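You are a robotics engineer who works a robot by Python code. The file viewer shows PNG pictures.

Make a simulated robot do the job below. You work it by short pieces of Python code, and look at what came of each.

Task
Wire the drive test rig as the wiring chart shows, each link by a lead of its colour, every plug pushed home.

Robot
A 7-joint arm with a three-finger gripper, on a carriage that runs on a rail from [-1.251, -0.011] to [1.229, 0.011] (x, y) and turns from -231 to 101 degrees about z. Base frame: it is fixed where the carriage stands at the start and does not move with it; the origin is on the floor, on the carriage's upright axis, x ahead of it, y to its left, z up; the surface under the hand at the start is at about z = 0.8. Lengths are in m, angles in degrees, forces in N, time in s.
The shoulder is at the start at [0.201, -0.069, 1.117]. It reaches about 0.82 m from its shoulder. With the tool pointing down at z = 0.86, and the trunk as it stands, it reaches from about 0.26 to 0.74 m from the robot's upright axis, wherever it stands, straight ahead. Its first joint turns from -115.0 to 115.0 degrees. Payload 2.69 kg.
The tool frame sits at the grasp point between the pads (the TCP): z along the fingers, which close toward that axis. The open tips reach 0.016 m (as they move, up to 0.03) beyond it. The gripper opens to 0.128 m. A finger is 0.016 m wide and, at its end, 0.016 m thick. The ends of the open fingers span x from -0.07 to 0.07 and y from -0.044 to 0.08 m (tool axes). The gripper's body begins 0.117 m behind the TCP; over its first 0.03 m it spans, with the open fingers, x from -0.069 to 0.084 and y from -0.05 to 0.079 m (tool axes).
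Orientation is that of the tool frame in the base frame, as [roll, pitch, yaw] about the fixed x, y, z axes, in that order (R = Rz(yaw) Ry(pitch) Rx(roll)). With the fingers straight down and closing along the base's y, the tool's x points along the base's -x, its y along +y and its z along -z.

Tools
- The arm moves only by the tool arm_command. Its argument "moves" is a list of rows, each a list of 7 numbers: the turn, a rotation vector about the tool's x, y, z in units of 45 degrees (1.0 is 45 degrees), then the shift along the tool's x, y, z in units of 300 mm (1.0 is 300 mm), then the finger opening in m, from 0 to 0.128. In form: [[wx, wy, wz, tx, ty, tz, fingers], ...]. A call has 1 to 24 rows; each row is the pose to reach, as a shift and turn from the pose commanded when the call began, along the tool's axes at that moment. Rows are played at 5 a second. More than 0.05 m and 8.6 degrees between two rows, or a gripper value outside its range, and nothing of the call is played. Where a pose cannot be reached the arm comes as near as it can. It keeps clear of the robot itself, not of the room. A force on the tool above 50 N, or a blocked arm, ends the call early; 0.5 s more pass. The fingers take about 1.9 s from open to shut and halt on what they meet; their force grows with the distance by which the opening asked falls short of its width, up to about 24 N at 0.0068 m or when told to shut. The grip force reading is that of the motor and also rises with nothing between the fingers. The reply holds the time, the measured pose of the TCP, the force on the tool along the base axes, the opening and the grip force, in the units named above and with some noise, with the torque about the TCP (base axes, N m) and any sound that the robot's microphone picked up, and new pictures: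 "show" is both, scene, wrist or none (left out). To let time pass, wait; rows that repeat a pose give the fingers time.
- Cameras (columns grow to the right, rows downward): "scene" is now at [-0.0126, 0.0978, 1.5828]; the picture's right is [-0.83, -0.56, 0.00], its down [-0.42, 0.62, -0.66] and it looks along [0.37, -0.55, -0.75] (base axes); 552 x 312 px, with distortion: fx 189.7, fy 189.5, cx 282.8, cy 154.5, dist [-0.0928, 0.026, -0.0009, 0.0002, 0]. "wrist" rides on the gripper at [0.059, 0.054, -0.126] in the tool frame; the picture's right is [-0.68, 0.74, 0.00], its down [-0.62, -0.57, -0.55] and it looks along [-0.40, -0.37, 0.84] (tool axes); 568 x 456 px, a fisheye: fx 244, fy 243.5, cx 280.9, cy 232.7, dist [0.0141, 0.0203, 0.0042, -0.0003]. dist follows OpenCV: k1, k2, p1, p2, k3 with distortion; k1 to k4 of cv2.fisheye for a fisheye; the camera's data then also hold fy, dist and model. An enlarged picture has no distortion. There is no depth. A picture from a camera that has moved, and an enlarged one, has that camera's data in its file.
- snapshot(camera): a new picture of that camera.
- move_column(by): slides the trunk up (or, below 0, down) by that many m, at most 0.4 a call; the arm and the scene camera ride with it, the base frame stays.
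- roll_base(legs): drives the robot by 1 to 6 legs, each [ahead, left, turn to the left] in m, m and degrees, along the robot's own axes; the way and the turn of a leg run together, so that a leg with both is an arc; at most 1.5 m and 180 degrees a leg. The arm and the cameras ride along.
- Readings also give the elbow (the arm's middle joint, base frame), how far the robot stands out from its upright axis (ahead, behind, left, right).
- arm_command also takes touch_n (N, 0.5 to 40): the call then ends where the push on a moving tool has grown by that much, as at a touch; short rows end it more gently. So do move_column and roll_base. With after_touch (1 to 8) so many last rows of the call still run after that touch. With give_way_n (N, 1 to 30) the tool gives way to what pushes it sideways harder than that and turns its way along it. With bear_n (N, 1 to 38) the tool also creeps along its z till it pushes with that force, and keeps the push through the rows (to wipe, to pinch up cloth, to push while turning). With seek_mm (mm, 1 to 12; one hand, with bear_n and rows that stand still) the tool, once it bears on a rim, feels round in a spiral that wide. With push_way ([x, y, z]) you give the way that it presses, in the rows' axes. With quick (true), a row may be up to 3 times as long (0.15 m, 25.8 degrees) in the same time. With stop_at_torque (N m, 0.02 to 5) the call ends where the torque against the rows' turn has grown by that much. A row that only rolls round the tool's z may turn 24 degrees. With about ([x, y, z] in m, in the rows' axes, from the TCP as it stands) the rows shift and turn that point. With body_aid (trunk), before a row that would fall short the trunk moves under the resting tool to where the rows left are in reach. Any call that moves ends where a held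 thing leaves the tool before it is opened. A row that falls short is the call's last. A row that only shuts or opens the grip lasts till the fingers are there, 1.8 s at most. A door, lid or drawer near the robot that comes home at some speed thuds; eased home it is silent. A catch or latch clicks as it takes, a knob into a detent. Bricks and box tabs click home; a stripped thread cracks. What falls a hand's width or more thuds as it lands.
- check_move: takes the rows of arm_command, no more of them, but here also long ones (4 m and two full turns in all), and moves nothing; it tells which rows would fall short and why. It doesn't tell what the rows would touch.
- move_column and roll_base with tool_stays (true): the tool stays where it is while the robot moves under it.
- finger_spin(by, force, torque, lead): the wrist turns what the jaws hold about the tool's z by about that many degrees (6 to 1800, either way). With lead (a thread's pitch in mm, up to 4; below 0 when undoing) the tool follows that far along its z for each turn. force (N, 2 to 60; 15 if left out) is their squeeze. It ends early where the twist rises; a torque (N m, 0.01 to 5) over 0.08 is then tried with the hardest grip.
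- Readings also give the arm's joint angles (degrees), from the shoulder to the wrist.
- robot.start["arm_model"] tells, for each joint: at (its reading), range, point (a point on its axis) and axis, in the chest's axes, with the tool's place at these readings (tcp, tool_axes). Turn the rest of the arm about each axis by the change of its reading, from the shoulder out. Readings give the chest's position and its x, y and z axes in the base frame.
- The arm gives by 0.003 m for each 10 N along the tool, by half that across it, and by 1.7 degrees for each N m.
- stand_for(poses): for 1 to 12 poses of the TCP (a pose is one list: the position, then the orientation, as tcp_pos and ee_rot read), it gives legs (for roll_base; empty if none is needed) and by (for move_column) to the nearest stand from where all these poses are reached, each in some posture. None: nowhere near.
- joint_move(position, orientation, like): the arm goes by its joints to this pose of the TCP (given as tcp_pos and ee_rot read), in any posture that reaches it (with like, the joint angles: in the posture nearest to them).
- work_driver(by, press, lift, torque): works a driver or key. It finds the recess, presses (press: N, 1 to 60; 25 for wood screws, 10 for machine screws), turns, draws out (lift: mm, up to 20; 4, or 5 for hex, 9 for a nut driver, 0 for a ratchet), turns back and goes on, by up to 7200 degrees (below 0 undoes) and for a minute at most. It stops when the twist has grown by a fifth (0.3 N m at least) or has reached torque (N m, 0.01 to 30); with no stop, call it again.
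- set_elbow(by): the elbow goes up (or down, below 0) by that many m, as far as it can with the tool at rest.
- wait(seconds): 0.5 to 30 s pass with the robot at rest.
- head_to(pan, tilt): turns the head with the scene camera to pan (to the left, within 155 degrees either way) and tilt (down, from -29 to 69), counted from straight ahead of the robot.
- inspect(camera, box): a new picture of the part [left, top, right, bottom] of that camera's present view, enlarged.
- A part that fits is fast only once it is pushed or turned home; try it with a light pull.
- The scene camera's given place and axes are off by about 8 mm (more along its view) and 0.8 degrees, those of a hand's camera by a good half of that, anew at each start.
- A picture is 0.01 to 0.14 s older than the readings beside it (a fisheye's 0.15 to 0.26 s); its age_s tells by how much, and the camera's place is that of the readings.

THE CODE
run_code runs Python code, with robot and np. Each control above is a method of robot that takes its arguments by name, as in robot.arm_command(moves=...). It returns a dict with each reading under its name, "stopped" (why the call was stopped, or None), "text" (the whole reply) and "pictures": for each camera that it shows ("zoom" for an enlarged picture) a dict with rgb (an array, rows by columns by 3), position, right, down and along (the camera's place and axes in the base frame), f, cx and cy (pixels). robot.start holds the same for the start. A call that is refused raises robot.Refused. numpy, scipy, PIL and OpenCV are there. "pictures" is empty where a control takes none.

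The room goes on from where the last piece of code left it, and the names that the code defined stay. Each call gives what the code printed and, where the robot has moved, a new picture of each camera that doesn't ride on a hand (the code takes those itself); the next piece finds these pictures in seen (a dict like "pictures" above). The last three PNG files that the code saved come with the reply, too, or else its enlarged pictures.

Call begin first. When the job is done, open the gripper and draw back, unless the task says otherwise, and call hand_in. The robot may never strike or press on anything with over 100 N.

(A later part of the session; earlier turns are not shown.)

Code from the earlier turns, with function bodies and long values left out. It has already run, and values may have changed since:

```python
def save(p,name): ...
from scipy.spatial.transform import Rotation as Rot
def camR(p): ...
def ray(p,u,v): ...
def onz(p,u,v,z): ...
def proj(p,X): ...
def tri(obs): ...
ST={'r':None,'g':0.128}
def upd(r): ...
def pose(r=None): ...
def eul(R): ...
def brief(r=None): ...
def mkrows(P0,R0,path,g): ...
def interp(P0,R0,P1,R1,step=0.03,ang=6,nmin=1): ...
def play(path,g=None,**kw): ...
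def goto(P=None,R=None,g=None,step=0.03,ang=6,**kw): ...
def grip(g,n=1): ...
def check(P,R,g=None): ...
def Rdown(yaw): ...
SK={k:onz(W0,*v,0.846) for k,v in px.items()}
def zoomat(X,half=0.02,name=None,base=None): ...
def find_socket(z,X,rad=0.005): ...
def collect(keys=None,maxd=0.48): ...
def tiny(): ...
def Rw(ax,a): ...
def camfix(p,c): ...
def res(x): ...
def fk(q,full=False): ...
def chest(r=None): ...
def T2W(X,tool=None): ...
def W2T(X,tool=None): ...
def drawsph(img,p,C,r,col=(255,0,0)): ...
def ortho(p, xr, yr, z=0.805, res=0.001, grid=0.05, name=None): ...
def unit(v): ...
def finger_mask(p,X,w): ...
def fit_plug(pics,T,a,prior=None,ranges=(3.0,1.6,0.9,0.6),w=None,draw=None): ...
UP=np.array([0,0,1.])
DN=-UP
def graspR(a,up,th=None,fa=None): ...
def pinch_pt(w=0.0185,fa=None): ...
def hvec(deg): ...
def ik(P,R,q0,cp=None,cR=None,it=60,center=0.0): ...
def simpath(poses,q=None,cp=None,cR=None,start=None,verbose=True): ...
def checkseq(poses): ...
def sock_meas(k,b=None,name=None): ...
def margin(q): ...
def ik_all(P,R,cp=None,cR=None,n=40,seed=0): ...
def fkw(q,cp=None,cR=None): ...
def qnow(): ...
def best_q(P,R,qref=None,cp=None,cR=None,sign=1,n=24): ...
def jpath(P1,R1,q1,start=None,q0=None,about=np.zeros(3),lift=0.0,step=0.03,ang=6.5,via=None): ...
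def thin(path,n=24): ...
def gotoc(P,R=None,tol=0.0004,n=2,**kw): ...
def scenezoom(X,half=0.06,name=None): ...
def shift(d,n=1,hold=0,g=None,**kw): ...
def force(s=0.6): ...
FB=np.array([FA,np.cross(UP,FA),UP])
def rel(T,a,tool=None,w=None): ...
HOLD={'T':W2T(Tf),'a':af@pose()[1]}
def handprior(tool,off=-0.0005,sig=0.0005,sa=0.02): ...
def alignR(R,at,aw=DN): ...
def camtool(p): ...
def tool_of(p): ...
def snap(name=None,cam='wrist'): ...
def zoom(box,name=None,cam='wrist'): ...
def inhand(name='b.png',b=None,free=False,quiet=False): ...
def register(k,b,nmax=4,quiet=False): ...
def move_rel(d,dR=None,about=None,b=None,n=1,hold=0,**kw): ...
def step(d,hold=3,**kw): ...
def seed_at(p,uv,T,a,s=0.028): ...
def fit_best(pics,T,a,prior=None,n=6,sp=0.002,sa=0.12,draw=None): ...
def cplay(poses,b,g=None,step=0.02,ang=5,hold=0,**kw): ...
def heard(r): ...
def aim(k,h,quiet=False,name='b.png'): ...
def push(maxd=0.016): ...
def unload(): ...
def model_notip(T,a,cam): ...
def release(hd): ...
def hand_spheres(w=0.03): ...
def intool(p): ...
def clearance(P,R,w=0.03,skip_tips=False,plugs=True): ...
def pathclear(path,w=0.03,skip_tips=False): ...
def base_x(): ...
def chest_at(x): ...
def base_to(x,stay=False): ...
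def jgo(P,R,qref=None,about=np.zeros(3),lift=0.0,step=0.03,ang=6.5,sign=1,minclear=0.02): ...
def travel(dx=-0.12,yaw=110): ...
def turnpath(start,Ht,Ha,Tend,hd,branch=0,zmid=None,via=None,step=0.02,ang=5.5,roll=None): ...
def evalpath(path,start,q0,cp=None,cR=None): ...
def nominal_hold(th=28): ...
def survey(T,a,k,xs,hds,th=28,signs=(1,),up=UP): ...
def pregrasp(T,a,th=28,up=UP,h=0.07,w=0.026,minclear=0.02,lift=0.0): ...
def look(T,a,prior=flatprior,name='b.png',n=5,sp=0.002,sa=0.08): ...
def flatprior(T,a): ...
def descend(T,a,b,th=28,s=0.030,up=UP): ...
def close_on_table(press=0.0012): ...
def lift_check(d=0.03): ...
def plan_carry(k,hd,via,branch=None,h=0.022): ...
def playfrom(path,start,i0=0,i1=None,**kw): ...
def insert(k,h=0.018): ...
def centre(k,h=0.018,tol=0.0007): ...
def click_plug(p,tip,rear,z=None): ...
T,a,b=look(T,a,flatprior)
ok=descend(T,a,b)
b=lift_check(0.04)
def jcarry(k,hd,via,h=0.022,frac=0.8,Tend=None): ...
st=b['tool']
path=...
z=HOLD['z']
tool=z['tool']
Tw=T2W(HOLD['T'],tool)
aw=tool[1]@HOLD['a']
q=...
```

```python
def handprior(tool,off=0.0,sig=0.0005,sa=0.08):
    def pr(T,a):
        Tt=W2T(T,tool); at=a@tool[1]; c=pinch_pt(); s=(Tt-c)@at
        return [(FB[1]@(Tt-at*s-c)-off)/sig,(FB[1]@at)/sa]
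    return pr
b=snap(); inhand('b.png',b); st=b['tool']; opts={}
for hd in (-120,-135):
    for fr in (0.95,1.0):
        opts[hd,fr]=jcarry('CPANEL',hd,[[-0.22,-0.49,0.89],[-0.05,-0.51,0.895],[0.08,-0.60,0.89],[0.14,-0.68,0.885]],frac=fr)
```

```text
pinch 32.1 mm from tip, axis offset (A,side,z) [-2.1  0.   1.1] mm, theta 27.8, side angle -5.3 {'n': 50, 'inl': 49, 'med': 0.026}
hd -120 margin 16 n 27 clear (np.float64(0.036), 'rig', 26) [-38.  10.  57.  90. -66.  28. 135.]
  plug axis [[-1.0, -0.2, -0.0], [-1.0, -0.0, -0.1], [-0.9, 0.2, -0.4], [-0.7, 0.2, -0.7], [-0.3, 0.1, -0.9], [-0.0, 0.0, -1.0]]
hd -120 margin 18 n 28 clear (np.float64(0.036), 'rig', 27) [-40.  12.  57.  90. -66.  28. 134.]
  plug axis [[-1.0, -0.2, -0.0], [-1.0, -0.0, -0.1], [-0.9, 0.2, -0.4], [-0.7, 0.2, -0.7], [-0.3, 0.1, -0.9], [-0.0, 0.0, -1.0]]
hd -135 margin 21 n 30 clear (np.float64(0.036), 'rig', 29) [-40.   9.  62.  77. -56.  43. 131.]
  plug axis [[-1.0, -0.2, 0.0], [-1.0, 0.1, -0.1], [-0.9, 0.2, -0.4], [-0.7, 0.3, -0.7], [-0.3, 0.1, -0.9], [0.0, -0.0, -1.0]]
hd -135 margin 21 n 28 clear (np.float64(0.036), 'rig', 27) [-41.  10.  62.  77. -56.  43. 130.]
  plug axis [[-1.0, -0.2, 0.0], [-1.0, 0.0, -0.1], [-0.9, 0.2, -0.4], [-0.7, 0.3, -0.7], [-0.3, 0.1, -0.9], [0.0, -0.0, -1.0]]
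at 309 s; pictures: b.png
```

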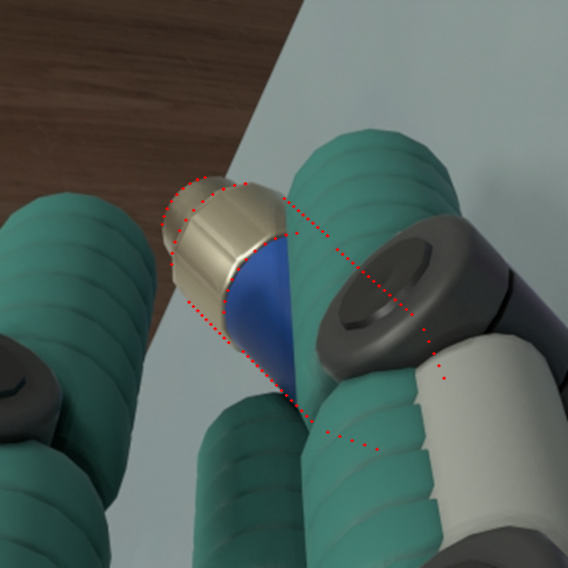

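```python
m,path=opts[-135,0.95]
c=robot.check_move(moves=mkrows(*st,thin(path),0.0))['text']; print(c)
if 'every row' in c:
    playfrom(path,st); force(0.5); brief(); b=snap('a.png'); inhand('b.png',b); scenezoom([0.05,-0.62,0.88],0.22,'c.png')
```

```text
every row is in reach
t 316.7 p [0.1654, -0.6803, 0.9216] e [160.5, 20.8, 10.3] F [-0.6, 0.5, 0.6] T [0.0, 0.0, 0.03] w 0.0186 23.5 q [-37.1, 5.6, 61.2, 78.0, -56.2, 43.3, 131.1] stop: None
pinch 31.9 mm from tip, axis offset (A,side,z) [-2.1 -0.   1.1] mm, theta 28.0, side angle -4.9 {'n': 47, 'inl': 45, 'med': 0.032}
at 317 s; pictures: scene, a.png, b.png, c.png
```

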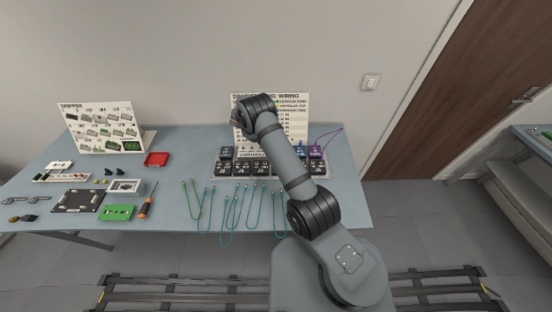

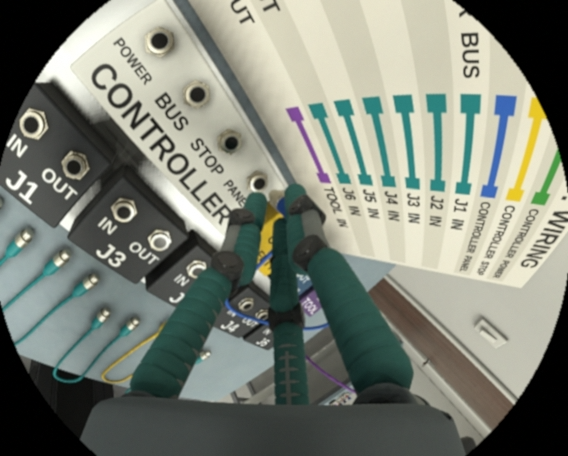

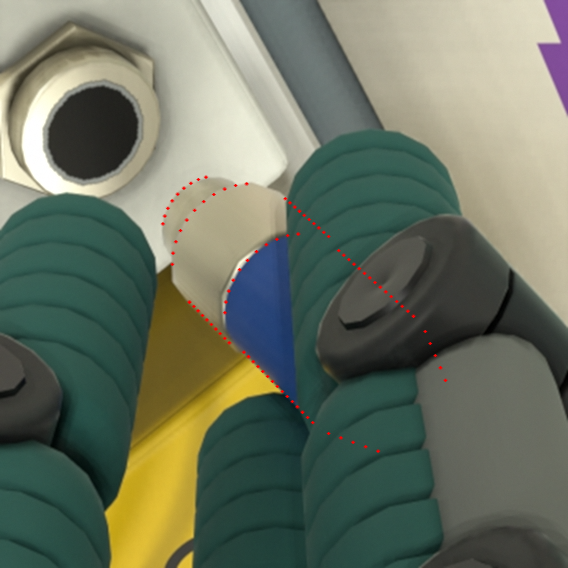

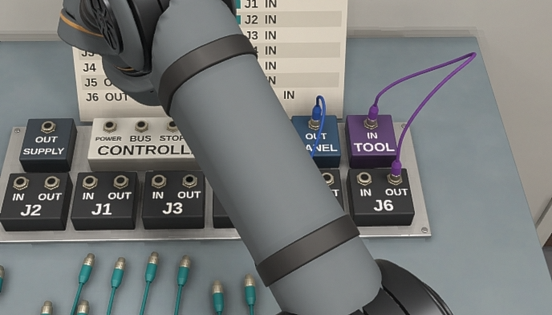

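```python
if insert('CPANEL'):
    release(-135); move_rel([0.08,0.06,0.05],n=5); force(1.0); b=snap('a.png'); scenezoom([0.05,-0.62,0.88],0.22,'c.png')
```

```text
pinch 31.9 mm from tip, axis offset (A,side,z) [-2.1 -0.   1.1] mm, theta 28.0, side angle -5.0 {'n': 47, 'inl': 45, 'med': 0.029}
reg ['CPANEL', 'CSTOP', 'CBUS', 'J3IN'] d [ 0.49  2.25 -0.75] res 2.3
tip error mm [-0.39 -1.64  6.97] tilt [0.7 0. ] {'n': 47, 'inl': 45, 'med': 0.029}
tip error mm [-0.48 -0.34  0.41] tilt [0.7 0.3] {'n': 46, 'inl': 43, 'med': 0.02}
touch stopped in row 10: [-1.0, 0.3, 1.1]
push [-1.8, 4.1, 11.6] [-0.05, 0.28, -0.07] [] 
   10 [-1.35, 2.97, 8.75] [-0.06, 0.19, -0.05] 0.0186 ['heard: snap']
   12 [-1.39, 3.08, 11.38] [-0.06, 0.24, -0.04] 0.0186 []
   14 [-1.78, 3.38, 13.43] [-0.04, 0.24, -0.1] 0.0186 []
unloaded [-2.3 -0.3 -1.1]
pull [-0.82, 2.21, -2.88]
t 338.3 p [0.2053, -0.641, 0.9575] e [160.7, 20.8, 10.2] F [0.3, 0.6, 0.2] T [0.0, 0.01, 0.02] w 0.034 0.0 q [-41.0, 3.9, 54.6, 82.7, -55.0, 48.1, 132.0] stop: None
at 341 s; pictures: scene, b.png, a.png, c.png
```

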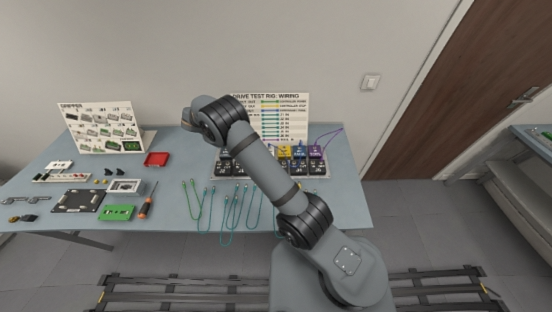

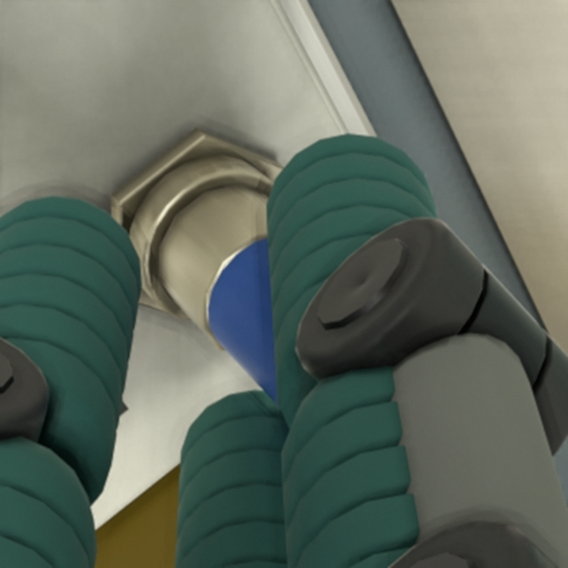

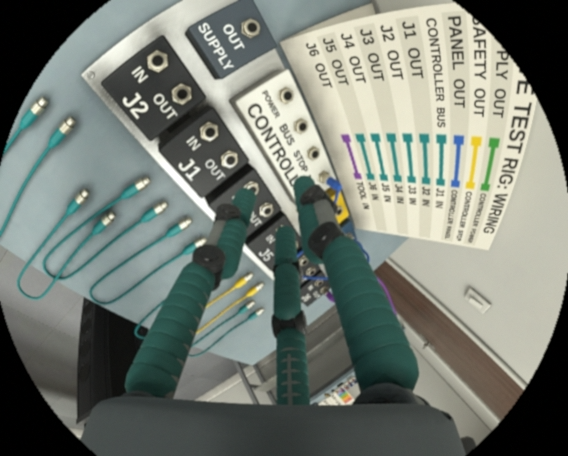

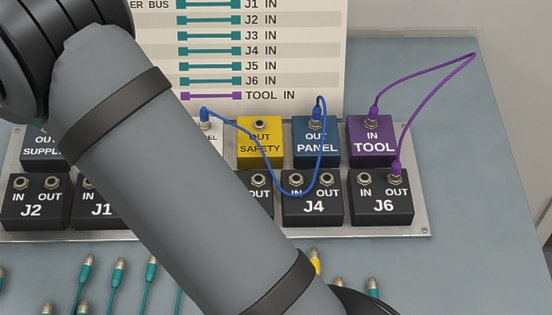

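```python
jgo([0.10,-0.56,1.04],Rw([1,0,0],10)@Rdown(60)); force(); brief(); b1=snap(); zA=zoomat([0.06,-0.63,0.87],0.13,'a.png',b1)
jgo([0.0,-0.50,1.04],Rw([1,0,0],0)@Rdown(130)); force(); brief(); b2=snap('c.png'); zB=zoomat([0.06,-0.63,0.87],0.13,'b.png',b2)
```

```text
jgo n 10 q [-20.   1.  39.  85. -19.  78.  24.] err 0.0 margin 49 clear (np.float64(0.126), 'rig', 0) ymin -0.579
t 343.9 p [0.1026, -0.559, 1.0388] e [-175.4, -8.4, 59.7] F [0.5, -0.3, 0.6] T [0.0, 0.0, 0.0] w 0.034 0.0 q [-19.8, 1.0, 38.4, 85.9, -17.9, 76.5, 24.6] stop: None
jgo n 11 q [ -6.  -8.  17. 124. -12.  45. -39.] err 0.0001 margin 23 clear (np.float64(0.161), 'rig', 1) ymin -0.553
t 347.0 p [-0.0013, -0.4999, 1.0405] e [179.9, -0.3, 130.3] F [0.3, 0.6, -0.1] T [-0.01, 0.0, -0.01] w 0.034 0.0 q [-5.2, -8.8, 16.9, 123.6, -12.0, 46.2, -39.1] stop: None
at 347 s; pictures: scene, a.png, c.png, b.png
```

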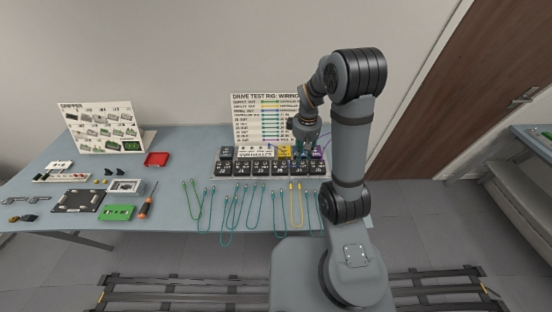

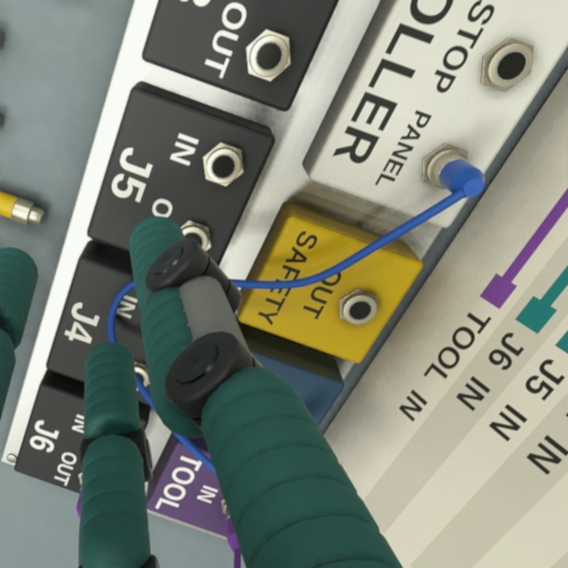

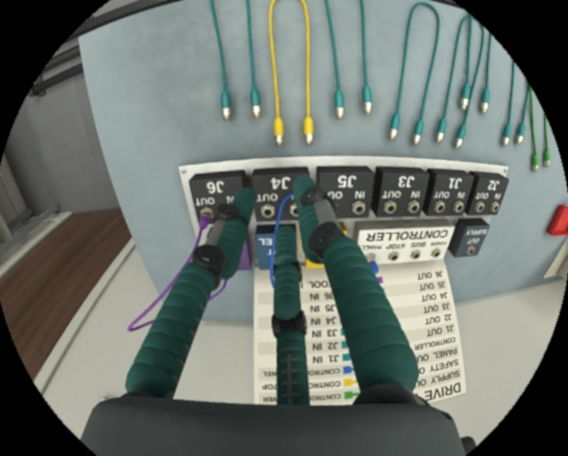

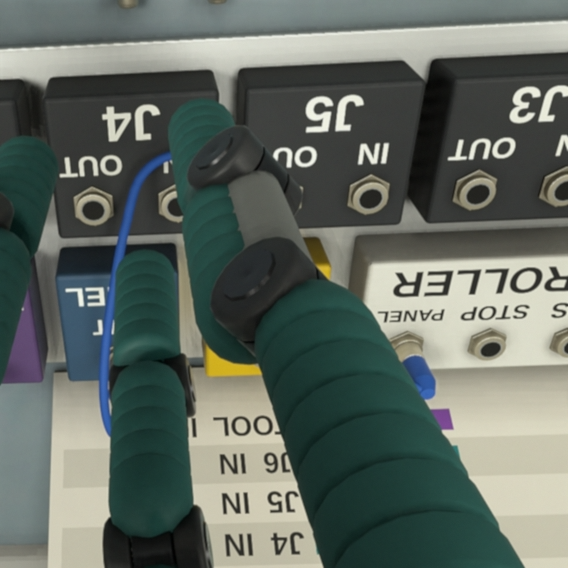

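```python
T,a=click_plug(b2,(310,144),(309,116)); print(T,a)
jgo([-0.12,-0.46,1.06],Rw([1,0,0],10)@Rdown(110))
base_to(0.38)
pregrasp(T,a); brief(); T,a,b=look(T,a,flatprior,n=6,sp=0.003); save(b,'a.png')
```

```text
[ 0.0422 -0.5023  0.8085] [ 0.0314 -0.9995  0.    ]
jgo n 5 q [  6.  -2.  15. 122. -18.  62. -41.] err 0.0 margin 23 clear (np.float64(0.165), 'plugs', 1) ymin -0.49
base [0.3776, 0.0057, -90.1] None
jgo n 33 q [ 31.  55.  73. 121.  78.  75.  -6.] err 0.0002 margin 26 clear (np.float64(0.064), 'rig', 32) ymin -0.457
t 360.6 p [0.0408, -0.4552, 0.8962] e [-136.8, -50.0, -139.1] F [0.3, -0.4, 1.1] T [0.0, -0.02, -0.04] w 0.0262 0.1 q [30.1, 55.9, 73.7, 120.4, 78.3, 74.8, -6.9] stop: None
plug [ 0.0408 -0.5015  0.8084] [ 0.0123 -0.9999  0.0076] {'n': 94, 'inl': 91, 'med': 0.007} moved [-1.4  0.8 -0.1]
at 361 s; pictures: scene, b.png, a.png
```

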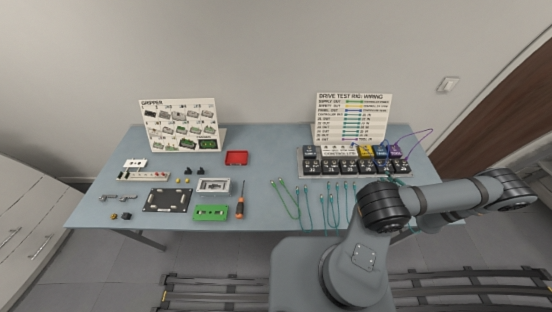

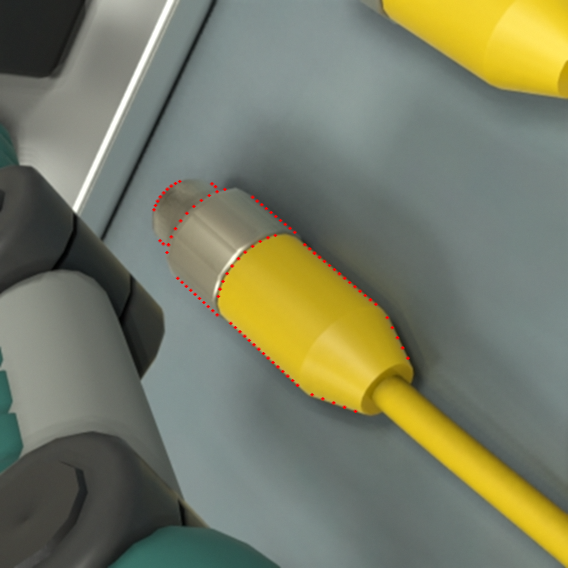

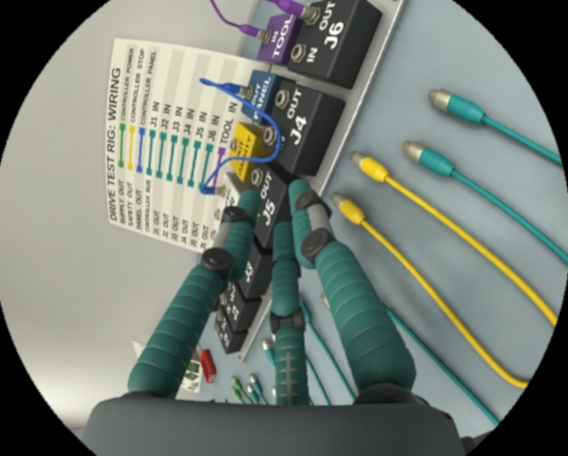

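```python
if descend(T,a,b): 
    close_on_table(); b=lift_check(); st=b['tool']
    m,path=plan_carry('CSTOP',-70,[[0.045,-0.49,0.89],[0.13,-0.54,0.90],[0.20,-0.62,0.895],[0.202,-0.68,0.885]])
    print(robot.check_move(moves=mkrows(*st,thin(path[:len(path)*2//3]),0.0))['text'])
```

```text
touch: stopped in row 12: [-0.6, 0.3, 0.3] pinch 29.2 mm from tip, axis offset (A,side,z) [-1.6 -0.6  0.8] mm, theta 28.3, side angle 0.3 {'n': 52, 'inl': 48, 'med': 0.017}
closed 0.0185 19.5 [-0.6, -0.7, 2.4]
t 370.4 p [0.0404, -0.4578, 0.856] e [-136.5, -49.8, -140.3] F [-0.1, 0.6, -0.2] T [-0.01, -0.01, 0.02] w 0.0185 19.3 q [29.9, 55.7, 81.4, 114.0, 80.0, 75.4, -8.3] stop: None
pinch 29.4 mm from tip, axis offset (A,side,z) [-1.5 -0.   0.8] mm, theta 28.7, side angle 0.3 {'n': 47, 'inl': 45, 'med': 0.018}
branch 0 roll -160 margin -99 n 34 clear (np.float64(0.022), 'plugs', 33) [ 20.   5.  54. 101.  73.  23. 172.]
branch 1 roll 200 margin 9 n 38 clear (np.float64(0.022), 'plugs', 37) [ 10.  19.  54.  98.  64.  26. -92.]
every row is in reach
at 370 s; pictures: scene, b.png
```

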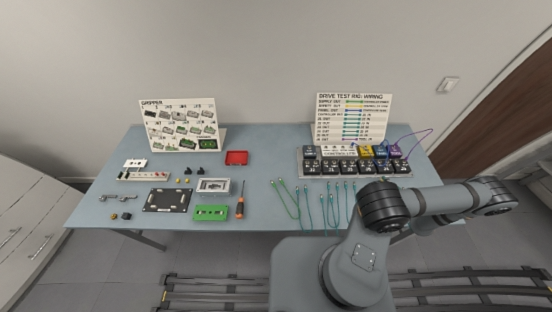

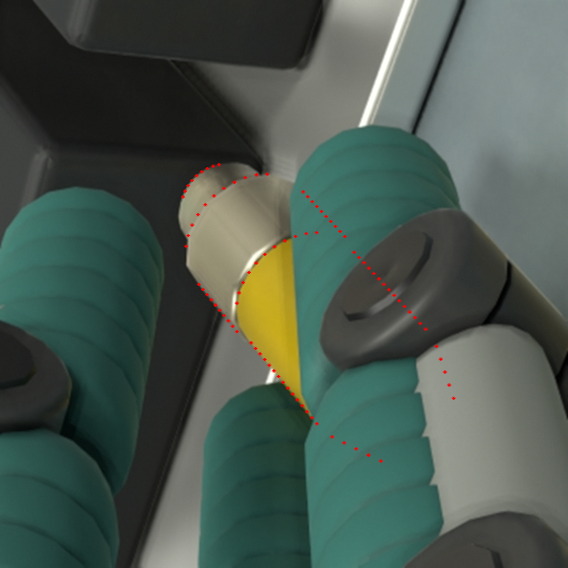

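```python
shift([0,0,0.03],n=3); base_to(0.47,stay=True); b=snap(); st=b['tool']; brief()
m,path=plan_carry('CSTOP',-70,[[0.05,-0.495,0.89],[0.13,-0.54,0.90],[0.20,-0.62,0.895],[0.202,-0.68,0.885]],branch=1)
def carry(path,st):
    n=len(path); k=n//2
    c=robot.check_move(moves=mkrows(*st,thin(path[:k]),0.0))['text']
    if 'every row' not in c: print(c); return False
    if not playfrom(path,st,0,k): return False
    c=robot.check_move(moves=mkrows(*path[k-1],thin(path[k:]),0.0))['text']
    if 'every row' not in c: print('second half:',c); return False
    ok=playfrom(path,st,k); force(0.5); brief(); return ok
if m>12 and carry(path,st):
    b=snap('a.png'); inhand('b.png',b); scenezoom([0.1,-0.55,0.85],0.25,'c.png')
```

```text
base [0.4733, -0.0012, -90.7] None
t 374.8 p [0.041, -0.4569, 0.8869] e [-136.7, -49.8, -140.3] F [-0.8, 0.9, -0.4] T [-0.04, -0.01, -0.01] w 0.0185 20.0 q [39.0, 44.9, 76.1, 101.2, 73.2, 72.8, 12.9] stop: None
branch 1 roll 200 margin 22 n 38 clear (np.float64(0.022), 'plugs', 37) [ 17.  21.  61.  81.  40.  37. -80.]
t 385.1 p [0.1966, -0.6784, 0.9195] e [165.0, 24.9, 76.7] F [0.0, 0.0, -0.3] T [-0.01, 0.0, -0.01] w 0.0185 20.2 q [15.0, 23.3, 60.7, 80.7, 40.1, 37.6, -79.8] stop: None
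pinch 29.2 mm from tip, axis offset (A,side,z) [-1.2 -0.   0.7] mm, theta 28.3, side angle 0.8 {'n': 40, 'inl': 40, 'med': 0.013}
at 387 s; pictures: scene, a.png, b.png, c.png
```

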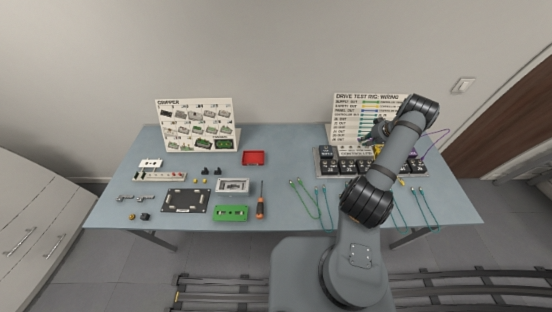

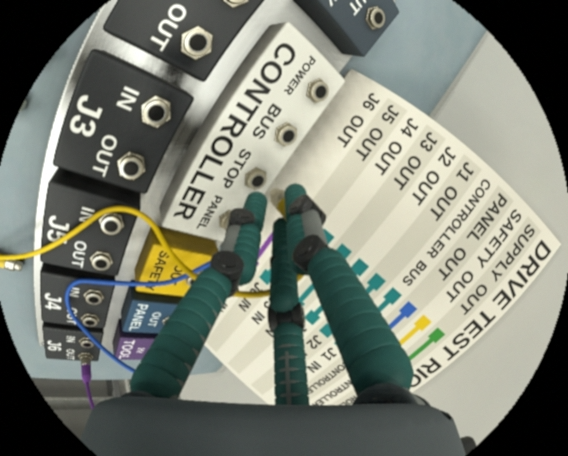

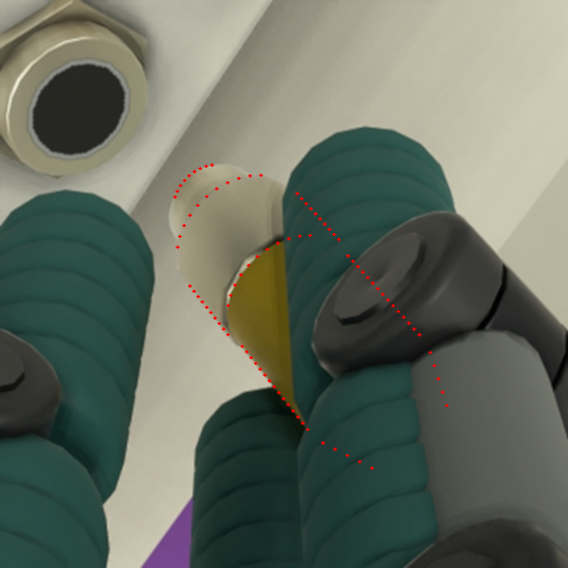

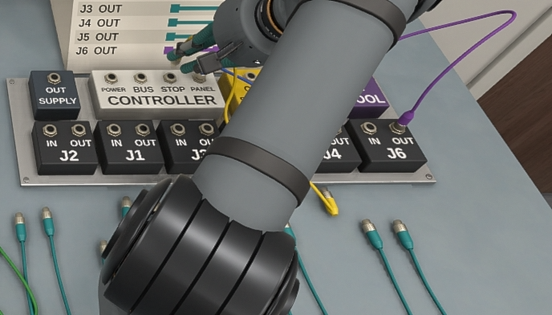

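```python
P,R=b['tool']; print(clearance(P-[0,0,0.031],R,0.034,True))
if insert('CSTOP'):
    release(-70); move_rel([0.03,0.06,0.05],n=4); force(); b=snap('a.png'); ortho(b,(-0.15,0.3),(-0.75,-0.35),name='c.png')
```

```text
(np.float64(0.03587576232075547), 'plugs')
pinch 29.4 mm from tip, axis offset (A,side,z) [-1.3 -0.   0.7] mm, theta 28.3, side angle 0.9 {'n': 39, 'inl': 39, 'med': 0.016}
reg ['CSTOP', 'CBUS', 'CPOWER', 'J3IN'] d [-0.99  1.08 -0.6 ] res 1.9
tip error mm [ 3.88 -2.42  6.96] tilt [ 0.8 -0.3] {'n': 39, 'inl': 39, 'med': 0.016}
tip error mm [-0.39  0.03 -0.94] tilt [ 0.8 -0.1] {'n': 44, 'inl': 44, 'med': 0.019}
touch stopped in row 11: [0.8, -0.2, 0.8]
push [1.0, 0.9, 10.3] [-0.17, -0.1, 0.02] [] 
   10 [0.41, 0.36, 9.21] [-0.17, -0.1, 0.05] 0.0185 ['heard: snap']
   12 [0.97, 0.65, 10.51] [-0.19, -0.13, 0.04] 0.0185 []
   14 [1.24, 0.07, 12.49] [-0.26, -0.13, -0.01] 0.0185 []
   16 [1.59, -0.76, 14.91] [-0.3, -0.14, 0.02] 0.0185 []
unloaded [ 2.4 -2.5  1.4]
pull [0.81, -2.85, -2.87]
t 415.9 p [0.1762, -0.6249, 0.9548] e [164.8, 24.4, 76.9] F [-0.8, 0.2, 0.9] T [0.01, 0.02, 0.0] w 0.034 0.1 q [16.0, 29.0, 51.7, 91.2, 39.0, 40.5, -86.9] stop: None
at 418 s; pictures: scene, b.png, a.png, c.png
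```

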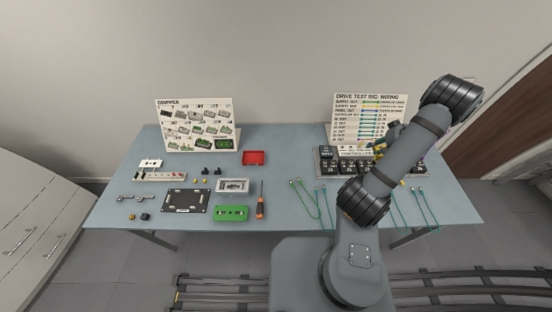

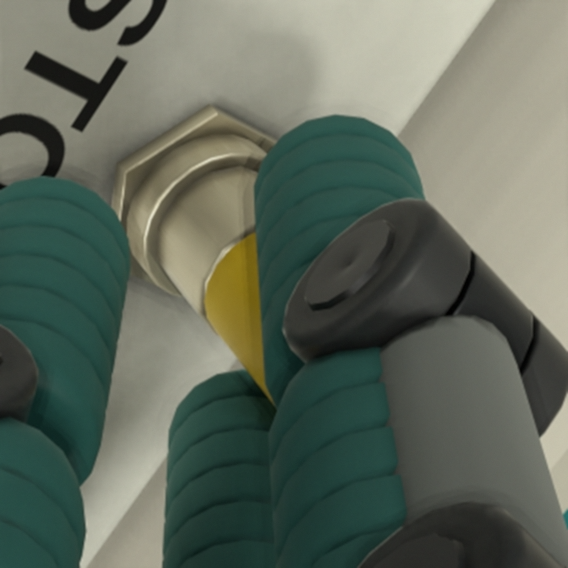

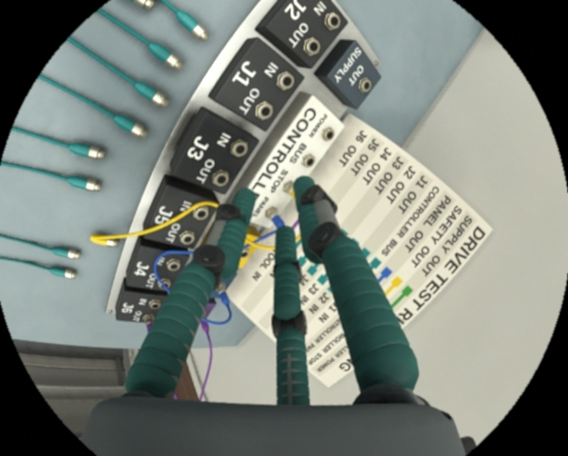

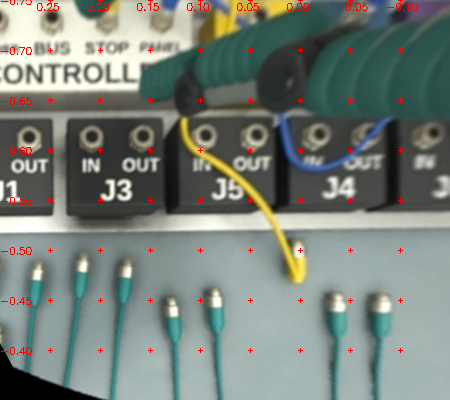

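```python
T,a=np.array([0.0,-0.506,0.8085]),np.array([0.02,-1.,0])
jgo([0.15,-0.48,1.02],Rw([1,0,0],10)@Rdown(100))
base_to(0.36)
pregrasp(T,a,h=0.085); brief(); T,a,b=look(T,a,flatprior,n=8,sp=0.003,sa=0.12); save(b,'a.png'); zoomat(T+[0,0.02,0.02],0.07,'c.png',b)
```

```text
jgo n 7 q [ 20.  19.  40.  87. -27.  71. -65.] err 0.0 margin 33 clear (np.float64(0.121), 'rig', 0) ymin -0.551
base [0.3567, 0.0015, -90.5] None
jgo n 30 q [ 16.  72.  71. 110.  70.  73.  10.] err 0.0002 margin 37 clear (np.float64(0.069), 'rig', 29) ymin -0.479
t 429.7 p [-0.0019, -0.4597, 0.9121] e [-136.7, -49.8, -139.8] F [0.3, 0.4, -0.3] T [0.01, 0.0, -0.04] w 0.026 0.1 q [18.0, 70.4, 70.5, 110.6, 70.1, 73.1, 8.6] stop: None
plug [ 0.0073 -0.511   0.8082] [ 0.0091 -0.9999  0.0143] {'n': 94, 'inl': 89, 'med': 0.03} moved [ 7.3 -5.  -0.3]
at 430 s; pictures: scene, b.png, a.png, c.png
```

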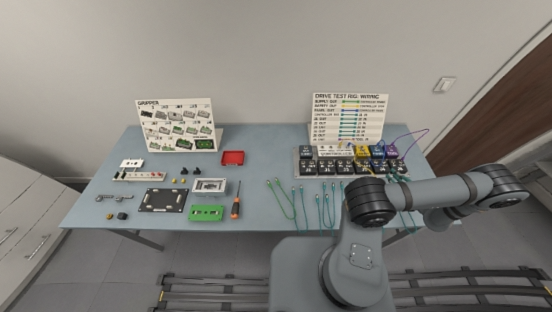

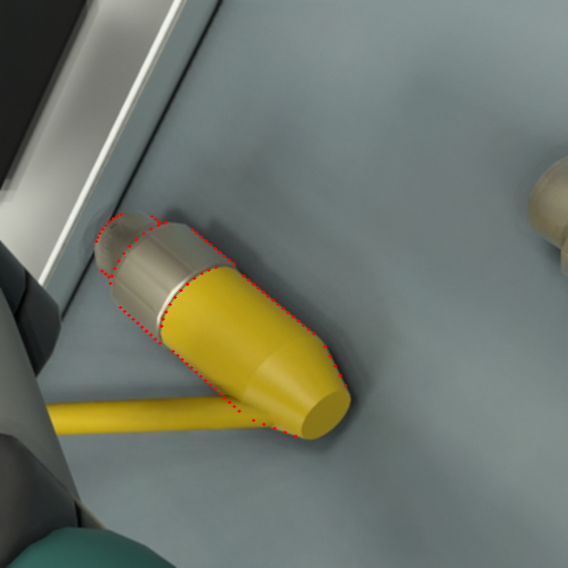

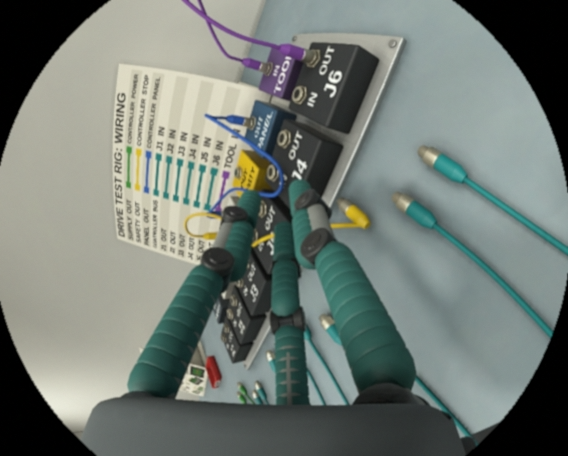

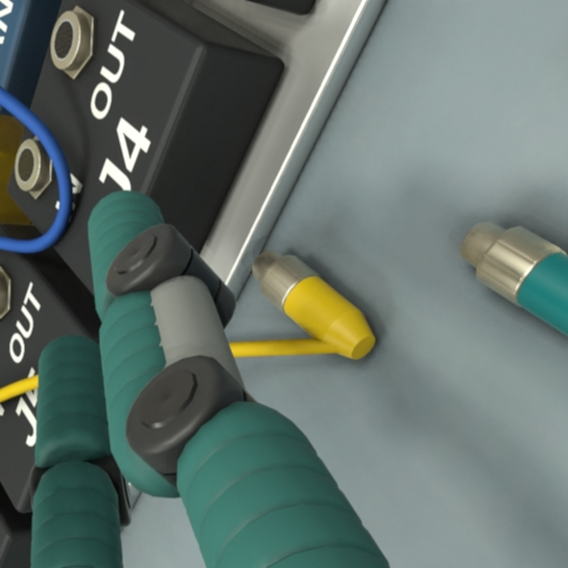

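```python
def descend(T,a,b,th=28,s=0.030,up=UP,back=0.0):
    w=ST['g']; Rg=graspR(a,up,th); Pg=T-a*s-Rg@pinch_pt(w); u=unit(up-a*(up@a))
    if back:
        cplay([(Pg+u*0.035-a*back,Rg),(Pg+u*0.008-a*back,Rg),(Pg+u*0.008,Rg)],b,step=0.01,touch_n=6); rest=0.009
    else:
        cplay([(Pg+u*0.035,Rg),(Pg+u*0.018,Rg)],b,step=0.015,touch_n=6); rest=0.019
    if ST['r']['stopped']: brief(); return False
    r=move_rel(-u*(rest+0.001),n=int(rest/0.0015),touch_n=3.5); st=r['stopped']; force(0.5)
    b=snap(); z=zoomat(T-a*0.022,0.03,None,b)
    T2,a2,inf=fit_plug([z],T,a,lambda T_,a_:[((T_-a_*0.02)[2]-(T-a*0.02)[2])/0.001,(a_[2]-a[2])/0.015],draw='b.png')
    print('touch:',st and st[:18],ST['r']['force'],rel(T2,a2,b['tool']),inf)
    HOLD['T']=W2T(T2,b['tool']); HOLD['a']=a2@b['tool'][1]; HOLD['w']=w
    return bool(st)
ok=descend(T,a,b,back=0.022); print(ok); b=snap('a.png')
```

```text
touch: stopped in row 5:  [-0.8, 0.9, 0.2] pinch 29.7 mm from tip, axis offset (A,side,z) [-2.2  2.1  0.9] mm, theta 28.1, side angle 6.0 {'n': 27, 'inl': 21, 'med': 0.085}
True
at 436 s; pictures: scene, b.png, a.png
```

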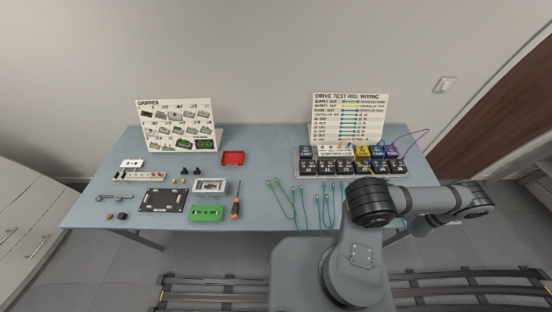

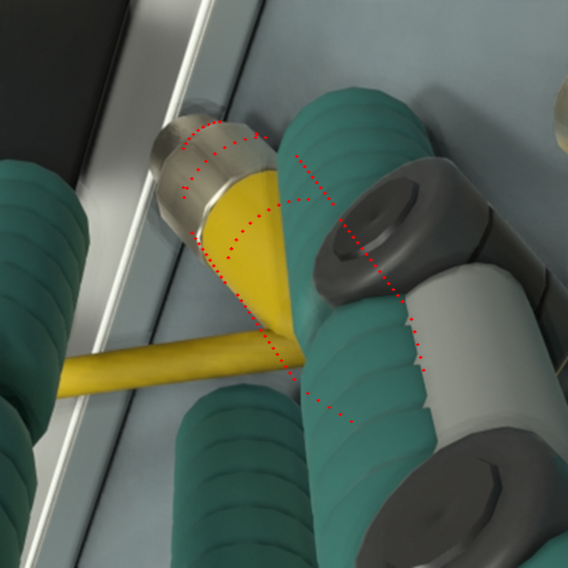

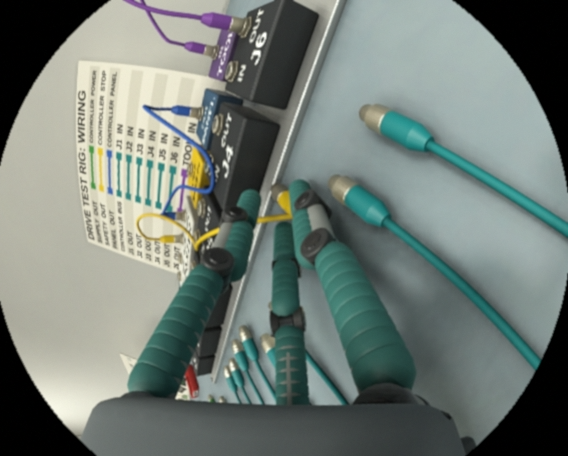

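```python
bl=b; zl=zoomat(T,0.06,None,b)
shift([0,0.012,0.0],n=2); shift([0,0,0.07],n=5); force(0.5)
T,a,b=look(T+[0,-0.006,0],a,flatprior,n=8,sp=0.003,sa=0.12); zh=zoomat(T+[0.02,0,0.01],0.06,'a.png',b)
shift([-0.02,0.03,0.03],n=3); force(0.5); b=snap(); zh2=zoomat(T+[0.02,0,0.01],0.06,'c.png',b)
```

```text
plug [ 0.0023 -0.5134  0.8092] [-0.0377 -0.9992  0.0121] {'n': 91, 'inl': 86, 'med': 0.018} moved [-5.   3.6  1. ]
at 441 s; pictures: scene, b.png, a.png, c.png
```

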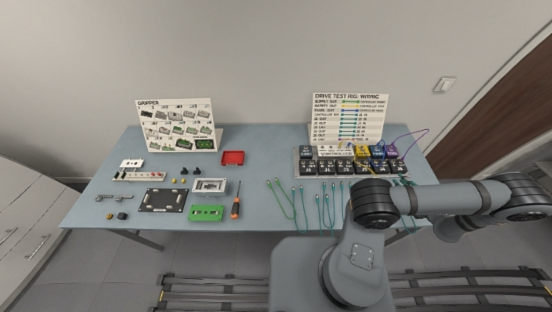

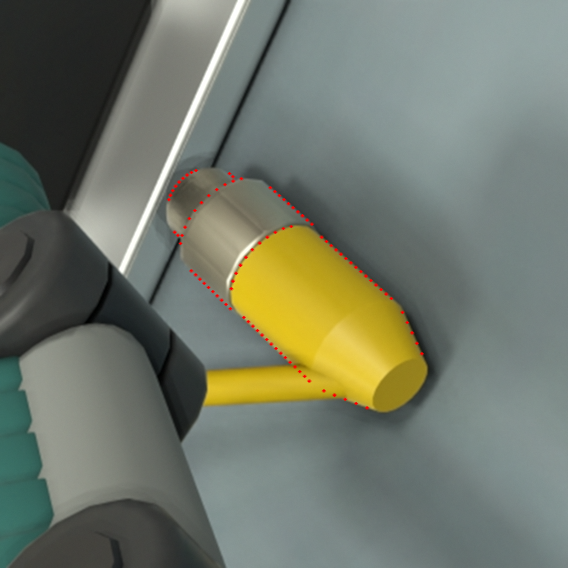

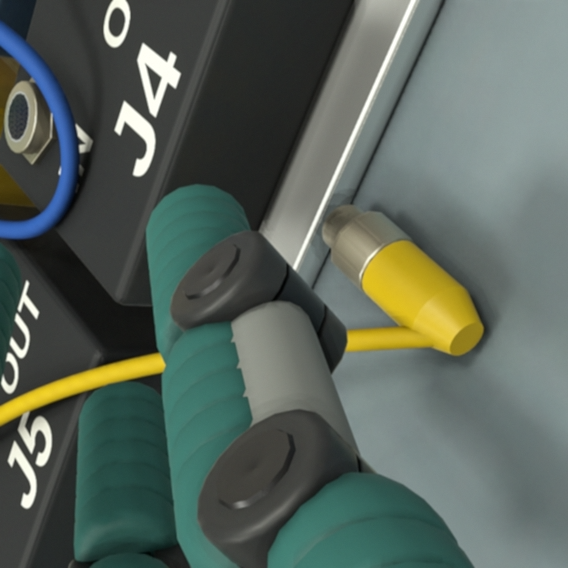

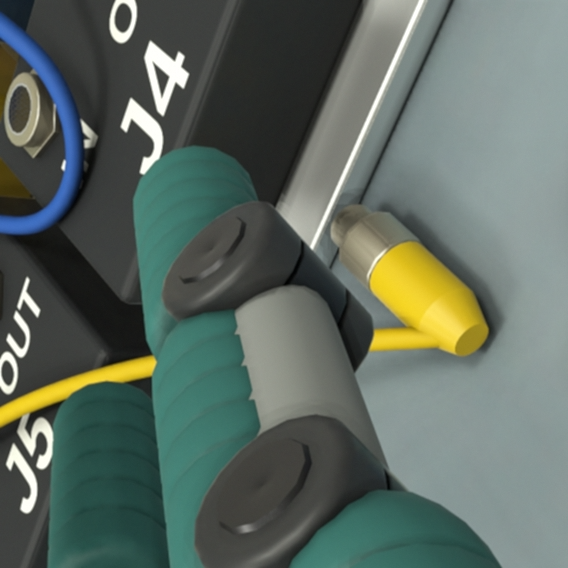

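```python
def yawseq(T,a,s,dyaw,shiftv,th=28,n=4,z=0.006):
    out=[]; C=T-a*s
    for k in range(n+1):
        ak=Rw(UP,dyaw*k/n)@a; R=graspR(ak,UP,th); out.append((C+np.array(shiftv)*k/n+[0,0,z]-R@pinch_pt(),R))
    return out
aa=unit([a[0],a[1],0])
sq=yawseq(T,aa,0.015,-78,[0.005,0.012,0])
print(pathclear(sq,0.019,True))
for x in (-0.3,-0.2,-0.1,0.55,0.7):
    cp,cR=chest_at(x); sg=np.sign(x)
    q=best_q(*sq[0],qref=np.array([15*sg,50*sg,70,90,0,70,0.]),cp=cp,cR=cR,n=12)
    if q is None: print(x,None); continue
    m,qs=evalpath(sq[1:],sq[0],q,cp,cR); print(x,m,np.round(q),np.round(qs[-1]))
```

```text
(np.float64(0.022), 'table', 0)
-0.3 -99 [ -19.  -67.   86.  108. -121.   75.   25.] [-50.  -9. 109.  17. -84. 130. -50.]
-0.2 28 [  -6.  -80.   89.  121. -130.   80.   41.] [-44.  -9. 101.  40. -75. 110. -32.]
-0.1 27 [  27. -107.   90.  123. -137.   85.   41.] [-14. -42.  92.  67. -67.  93. -13.]
0.55 -99 [ 36.  46. 101.  41.  58.  74.  52.] [ -7.  59.  88.  85. 164.  66.   8.]
0.7 None
at 441 s; pictures: none, as the robot has not moved
```

```python
shift([0,0.03,0.06],n=4)
jgo([0.24,-0.45,1.06],Rw([1,0,0],10)@Rdown(110)); base_to(-0.18)
jgo([-0.05,-0.46,1.04],Rw([1,0,0],10)@Rdown(110))
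pregrasp(T,aa,h=0.08); brief(); T,a,b=look(T,a,flatprior,n=4); save(b,'a.png')
```

```text
jgo n 34 q [ -1.  24.  18. 118. -22.  63. -57.] err 0.0002 margin 27 clear (np.float64(0.164), 'table', 0) ymin -0.45
base [-0.1734, -0.0022, -90.9] None
jgo n 8 q [-26.  15.  20. 120. -13.  58. -27.] err 0.0 margin 22 clear (np.float64(0.169), 'plugs', 6) ymin -0.46
jgo n 23 q [ -21.  -66.   83.  147. -139.   88.   56.] err 0.0022 margin 0 clear (np.float64(0.06), 'rig', 22) ymin -0.467
t 460.8 p [0.0046, -0.4671, 0.9088] e [-136.4, -49.9, -143.5] F [0.5, -0.8, -0.4] T [0.02, 0.0, 0.06] w 0.0255 0.1 q [-19.6, -67.7, 83.5, 145.5, -138.0, 87.1, 56.7] stop: None
plug [ 0.0038 -0.5134  0.809 ] [-0.0383 -0.9992  0.0112] {'n': 93, 'inl': 89, 'med': 0.022} moved [ 1.5  0.1 -0.2]
at 461 s; pictures: scene, b.png, a.png
```

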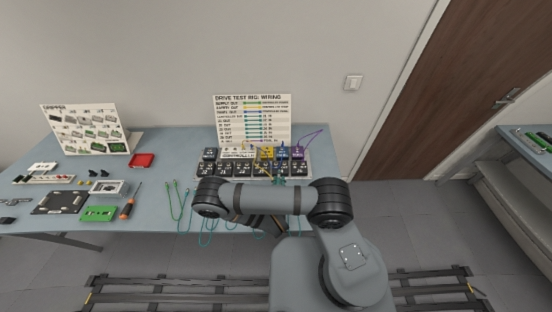

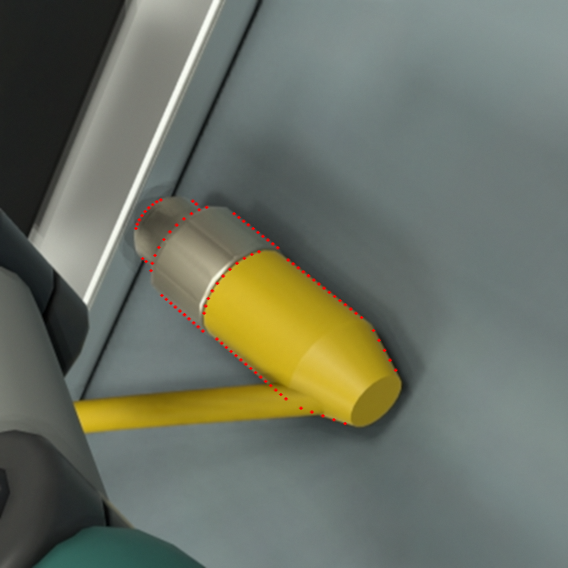

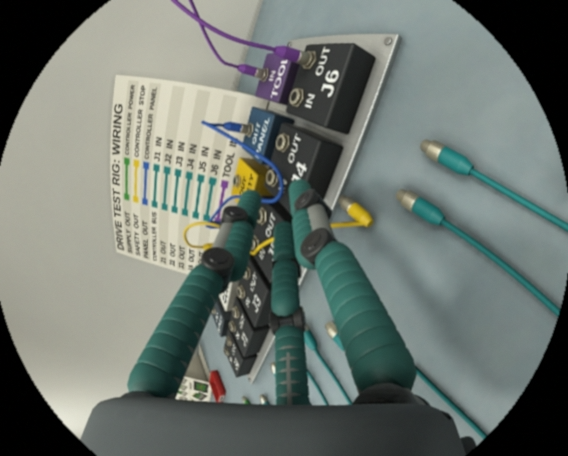

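```python
aa=unit([a[0],a[1],0]); w=ST['g']; Rg=graspR(aa,UP,28); Pg=T-aa*0.012-Rg@pinch_pt(w)+[-0.002,0,0]
print(clearance(Pg+[0,0,0.004],Rg,w))
cplay([(Pg+UP*0.04,Rg),(Pg+UP*0.022,Rg)],b,step=0.015,touch_n=5)
r=move_rel([0,0,-0.024],n=16,touch_n=3.5); print(r['stopped']); force(); brief()
b=snap('a.png'); z=zoomat(T-a*0.022,0.035,'b.png',b); print(T2W(pinch_pt(w),b['tool']))
```

```text
(np.float64(0.004508804985239152), 'table')
stopped in row 16: the force on the tool changed by as much as was asked; the commanded pose now lies on the row's line, as far along as the tool got
t 467.9 p [0.0021, -0.4863, 0.8302] e [-136.7, -49.7, -142.8] F [-0.4, 0.3, -0.1] T [0.02, -0.01, -0.02] w 0.026 0.1 q [-10.5, -72.5, 95.8, 124.2, -138.2, 86.1, 47.1] stop: None
[ 0.0023 -0.5012  0.8098]
at 468 s; pictures: scene, a.png, b.png
```

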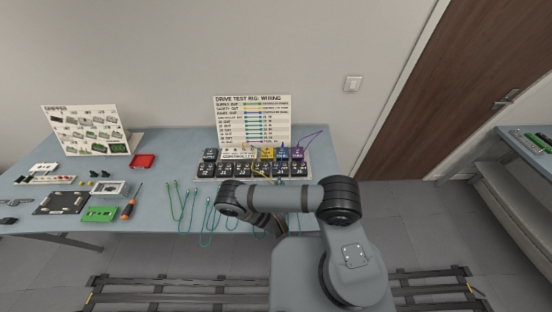

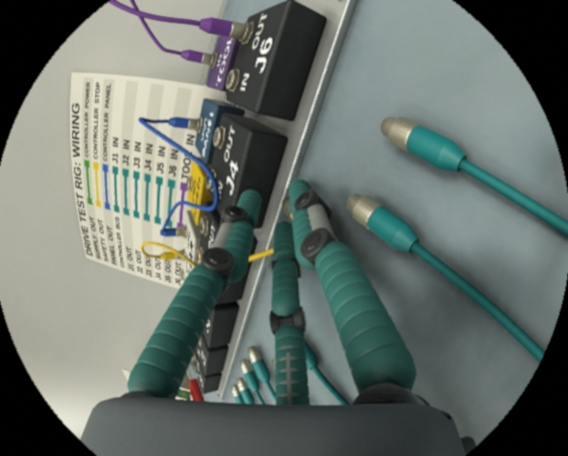

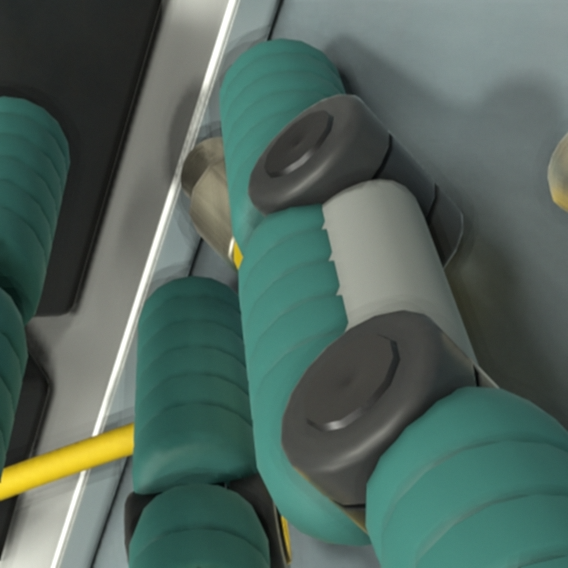

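```python
shift([0.001,0.003,0.0005]); shift([0,0,-0.001],g=0.02,hold=1); r=shift([0,0,-0.001],g=0.0,hold=3); brief()
shift([0,0.003,0.008],n=3); force(0.5); b=snap(); z=zoomat(T-a*0.015,0.035,'b.png',b)
C=T2W(pinch_pt(),b['tool']); print(C)
sq=yawseq(C+aa*0.015,aa,0.015,-80,[0.0,0.012,0],z=0.0,n=8)[1:]
print(robot.check_move(moves=mkrows(*b['tool'],sq,0.0))['text'],pathclear(sq,0.019,True))
cplay(sq,b,step=0.02,ang=4); force(); brief(); b=snap('a.png'); zoomat(T2W(pinch_pt(),b['tool']),0.04,'c.png',b)
```

```text
t 470.0 p [0.0025, -0.4834, 0.8288] e [-137.0, -49.7, -142.9] F [-0.9, -0.4, 2.6] T [-0.05, 0.05, -0.04] w 0.0199 20.9 q [-11.1, -72.5, 96.0, 123.9, -137.5, 85.5, 47.5] stop: None
[ 0.0035 -0.498   0.8175]
every row is in reach (np.float64(0.025), 'table', 0)
t 477.4 p [0.0203, -0.4813, 0.8358] e [-136.9, -50.0, 137.2] F [-0.1, -0.2, -0.5] T [-0.02, 0.0, 0.03] w 0.0199 20.1 q [-42.3, -10.1, 98.8, 50.2, -72.0, 102.4, -24.1] stop: None
at 477 s; pictures: scene, b.png, a.png, c.png
```

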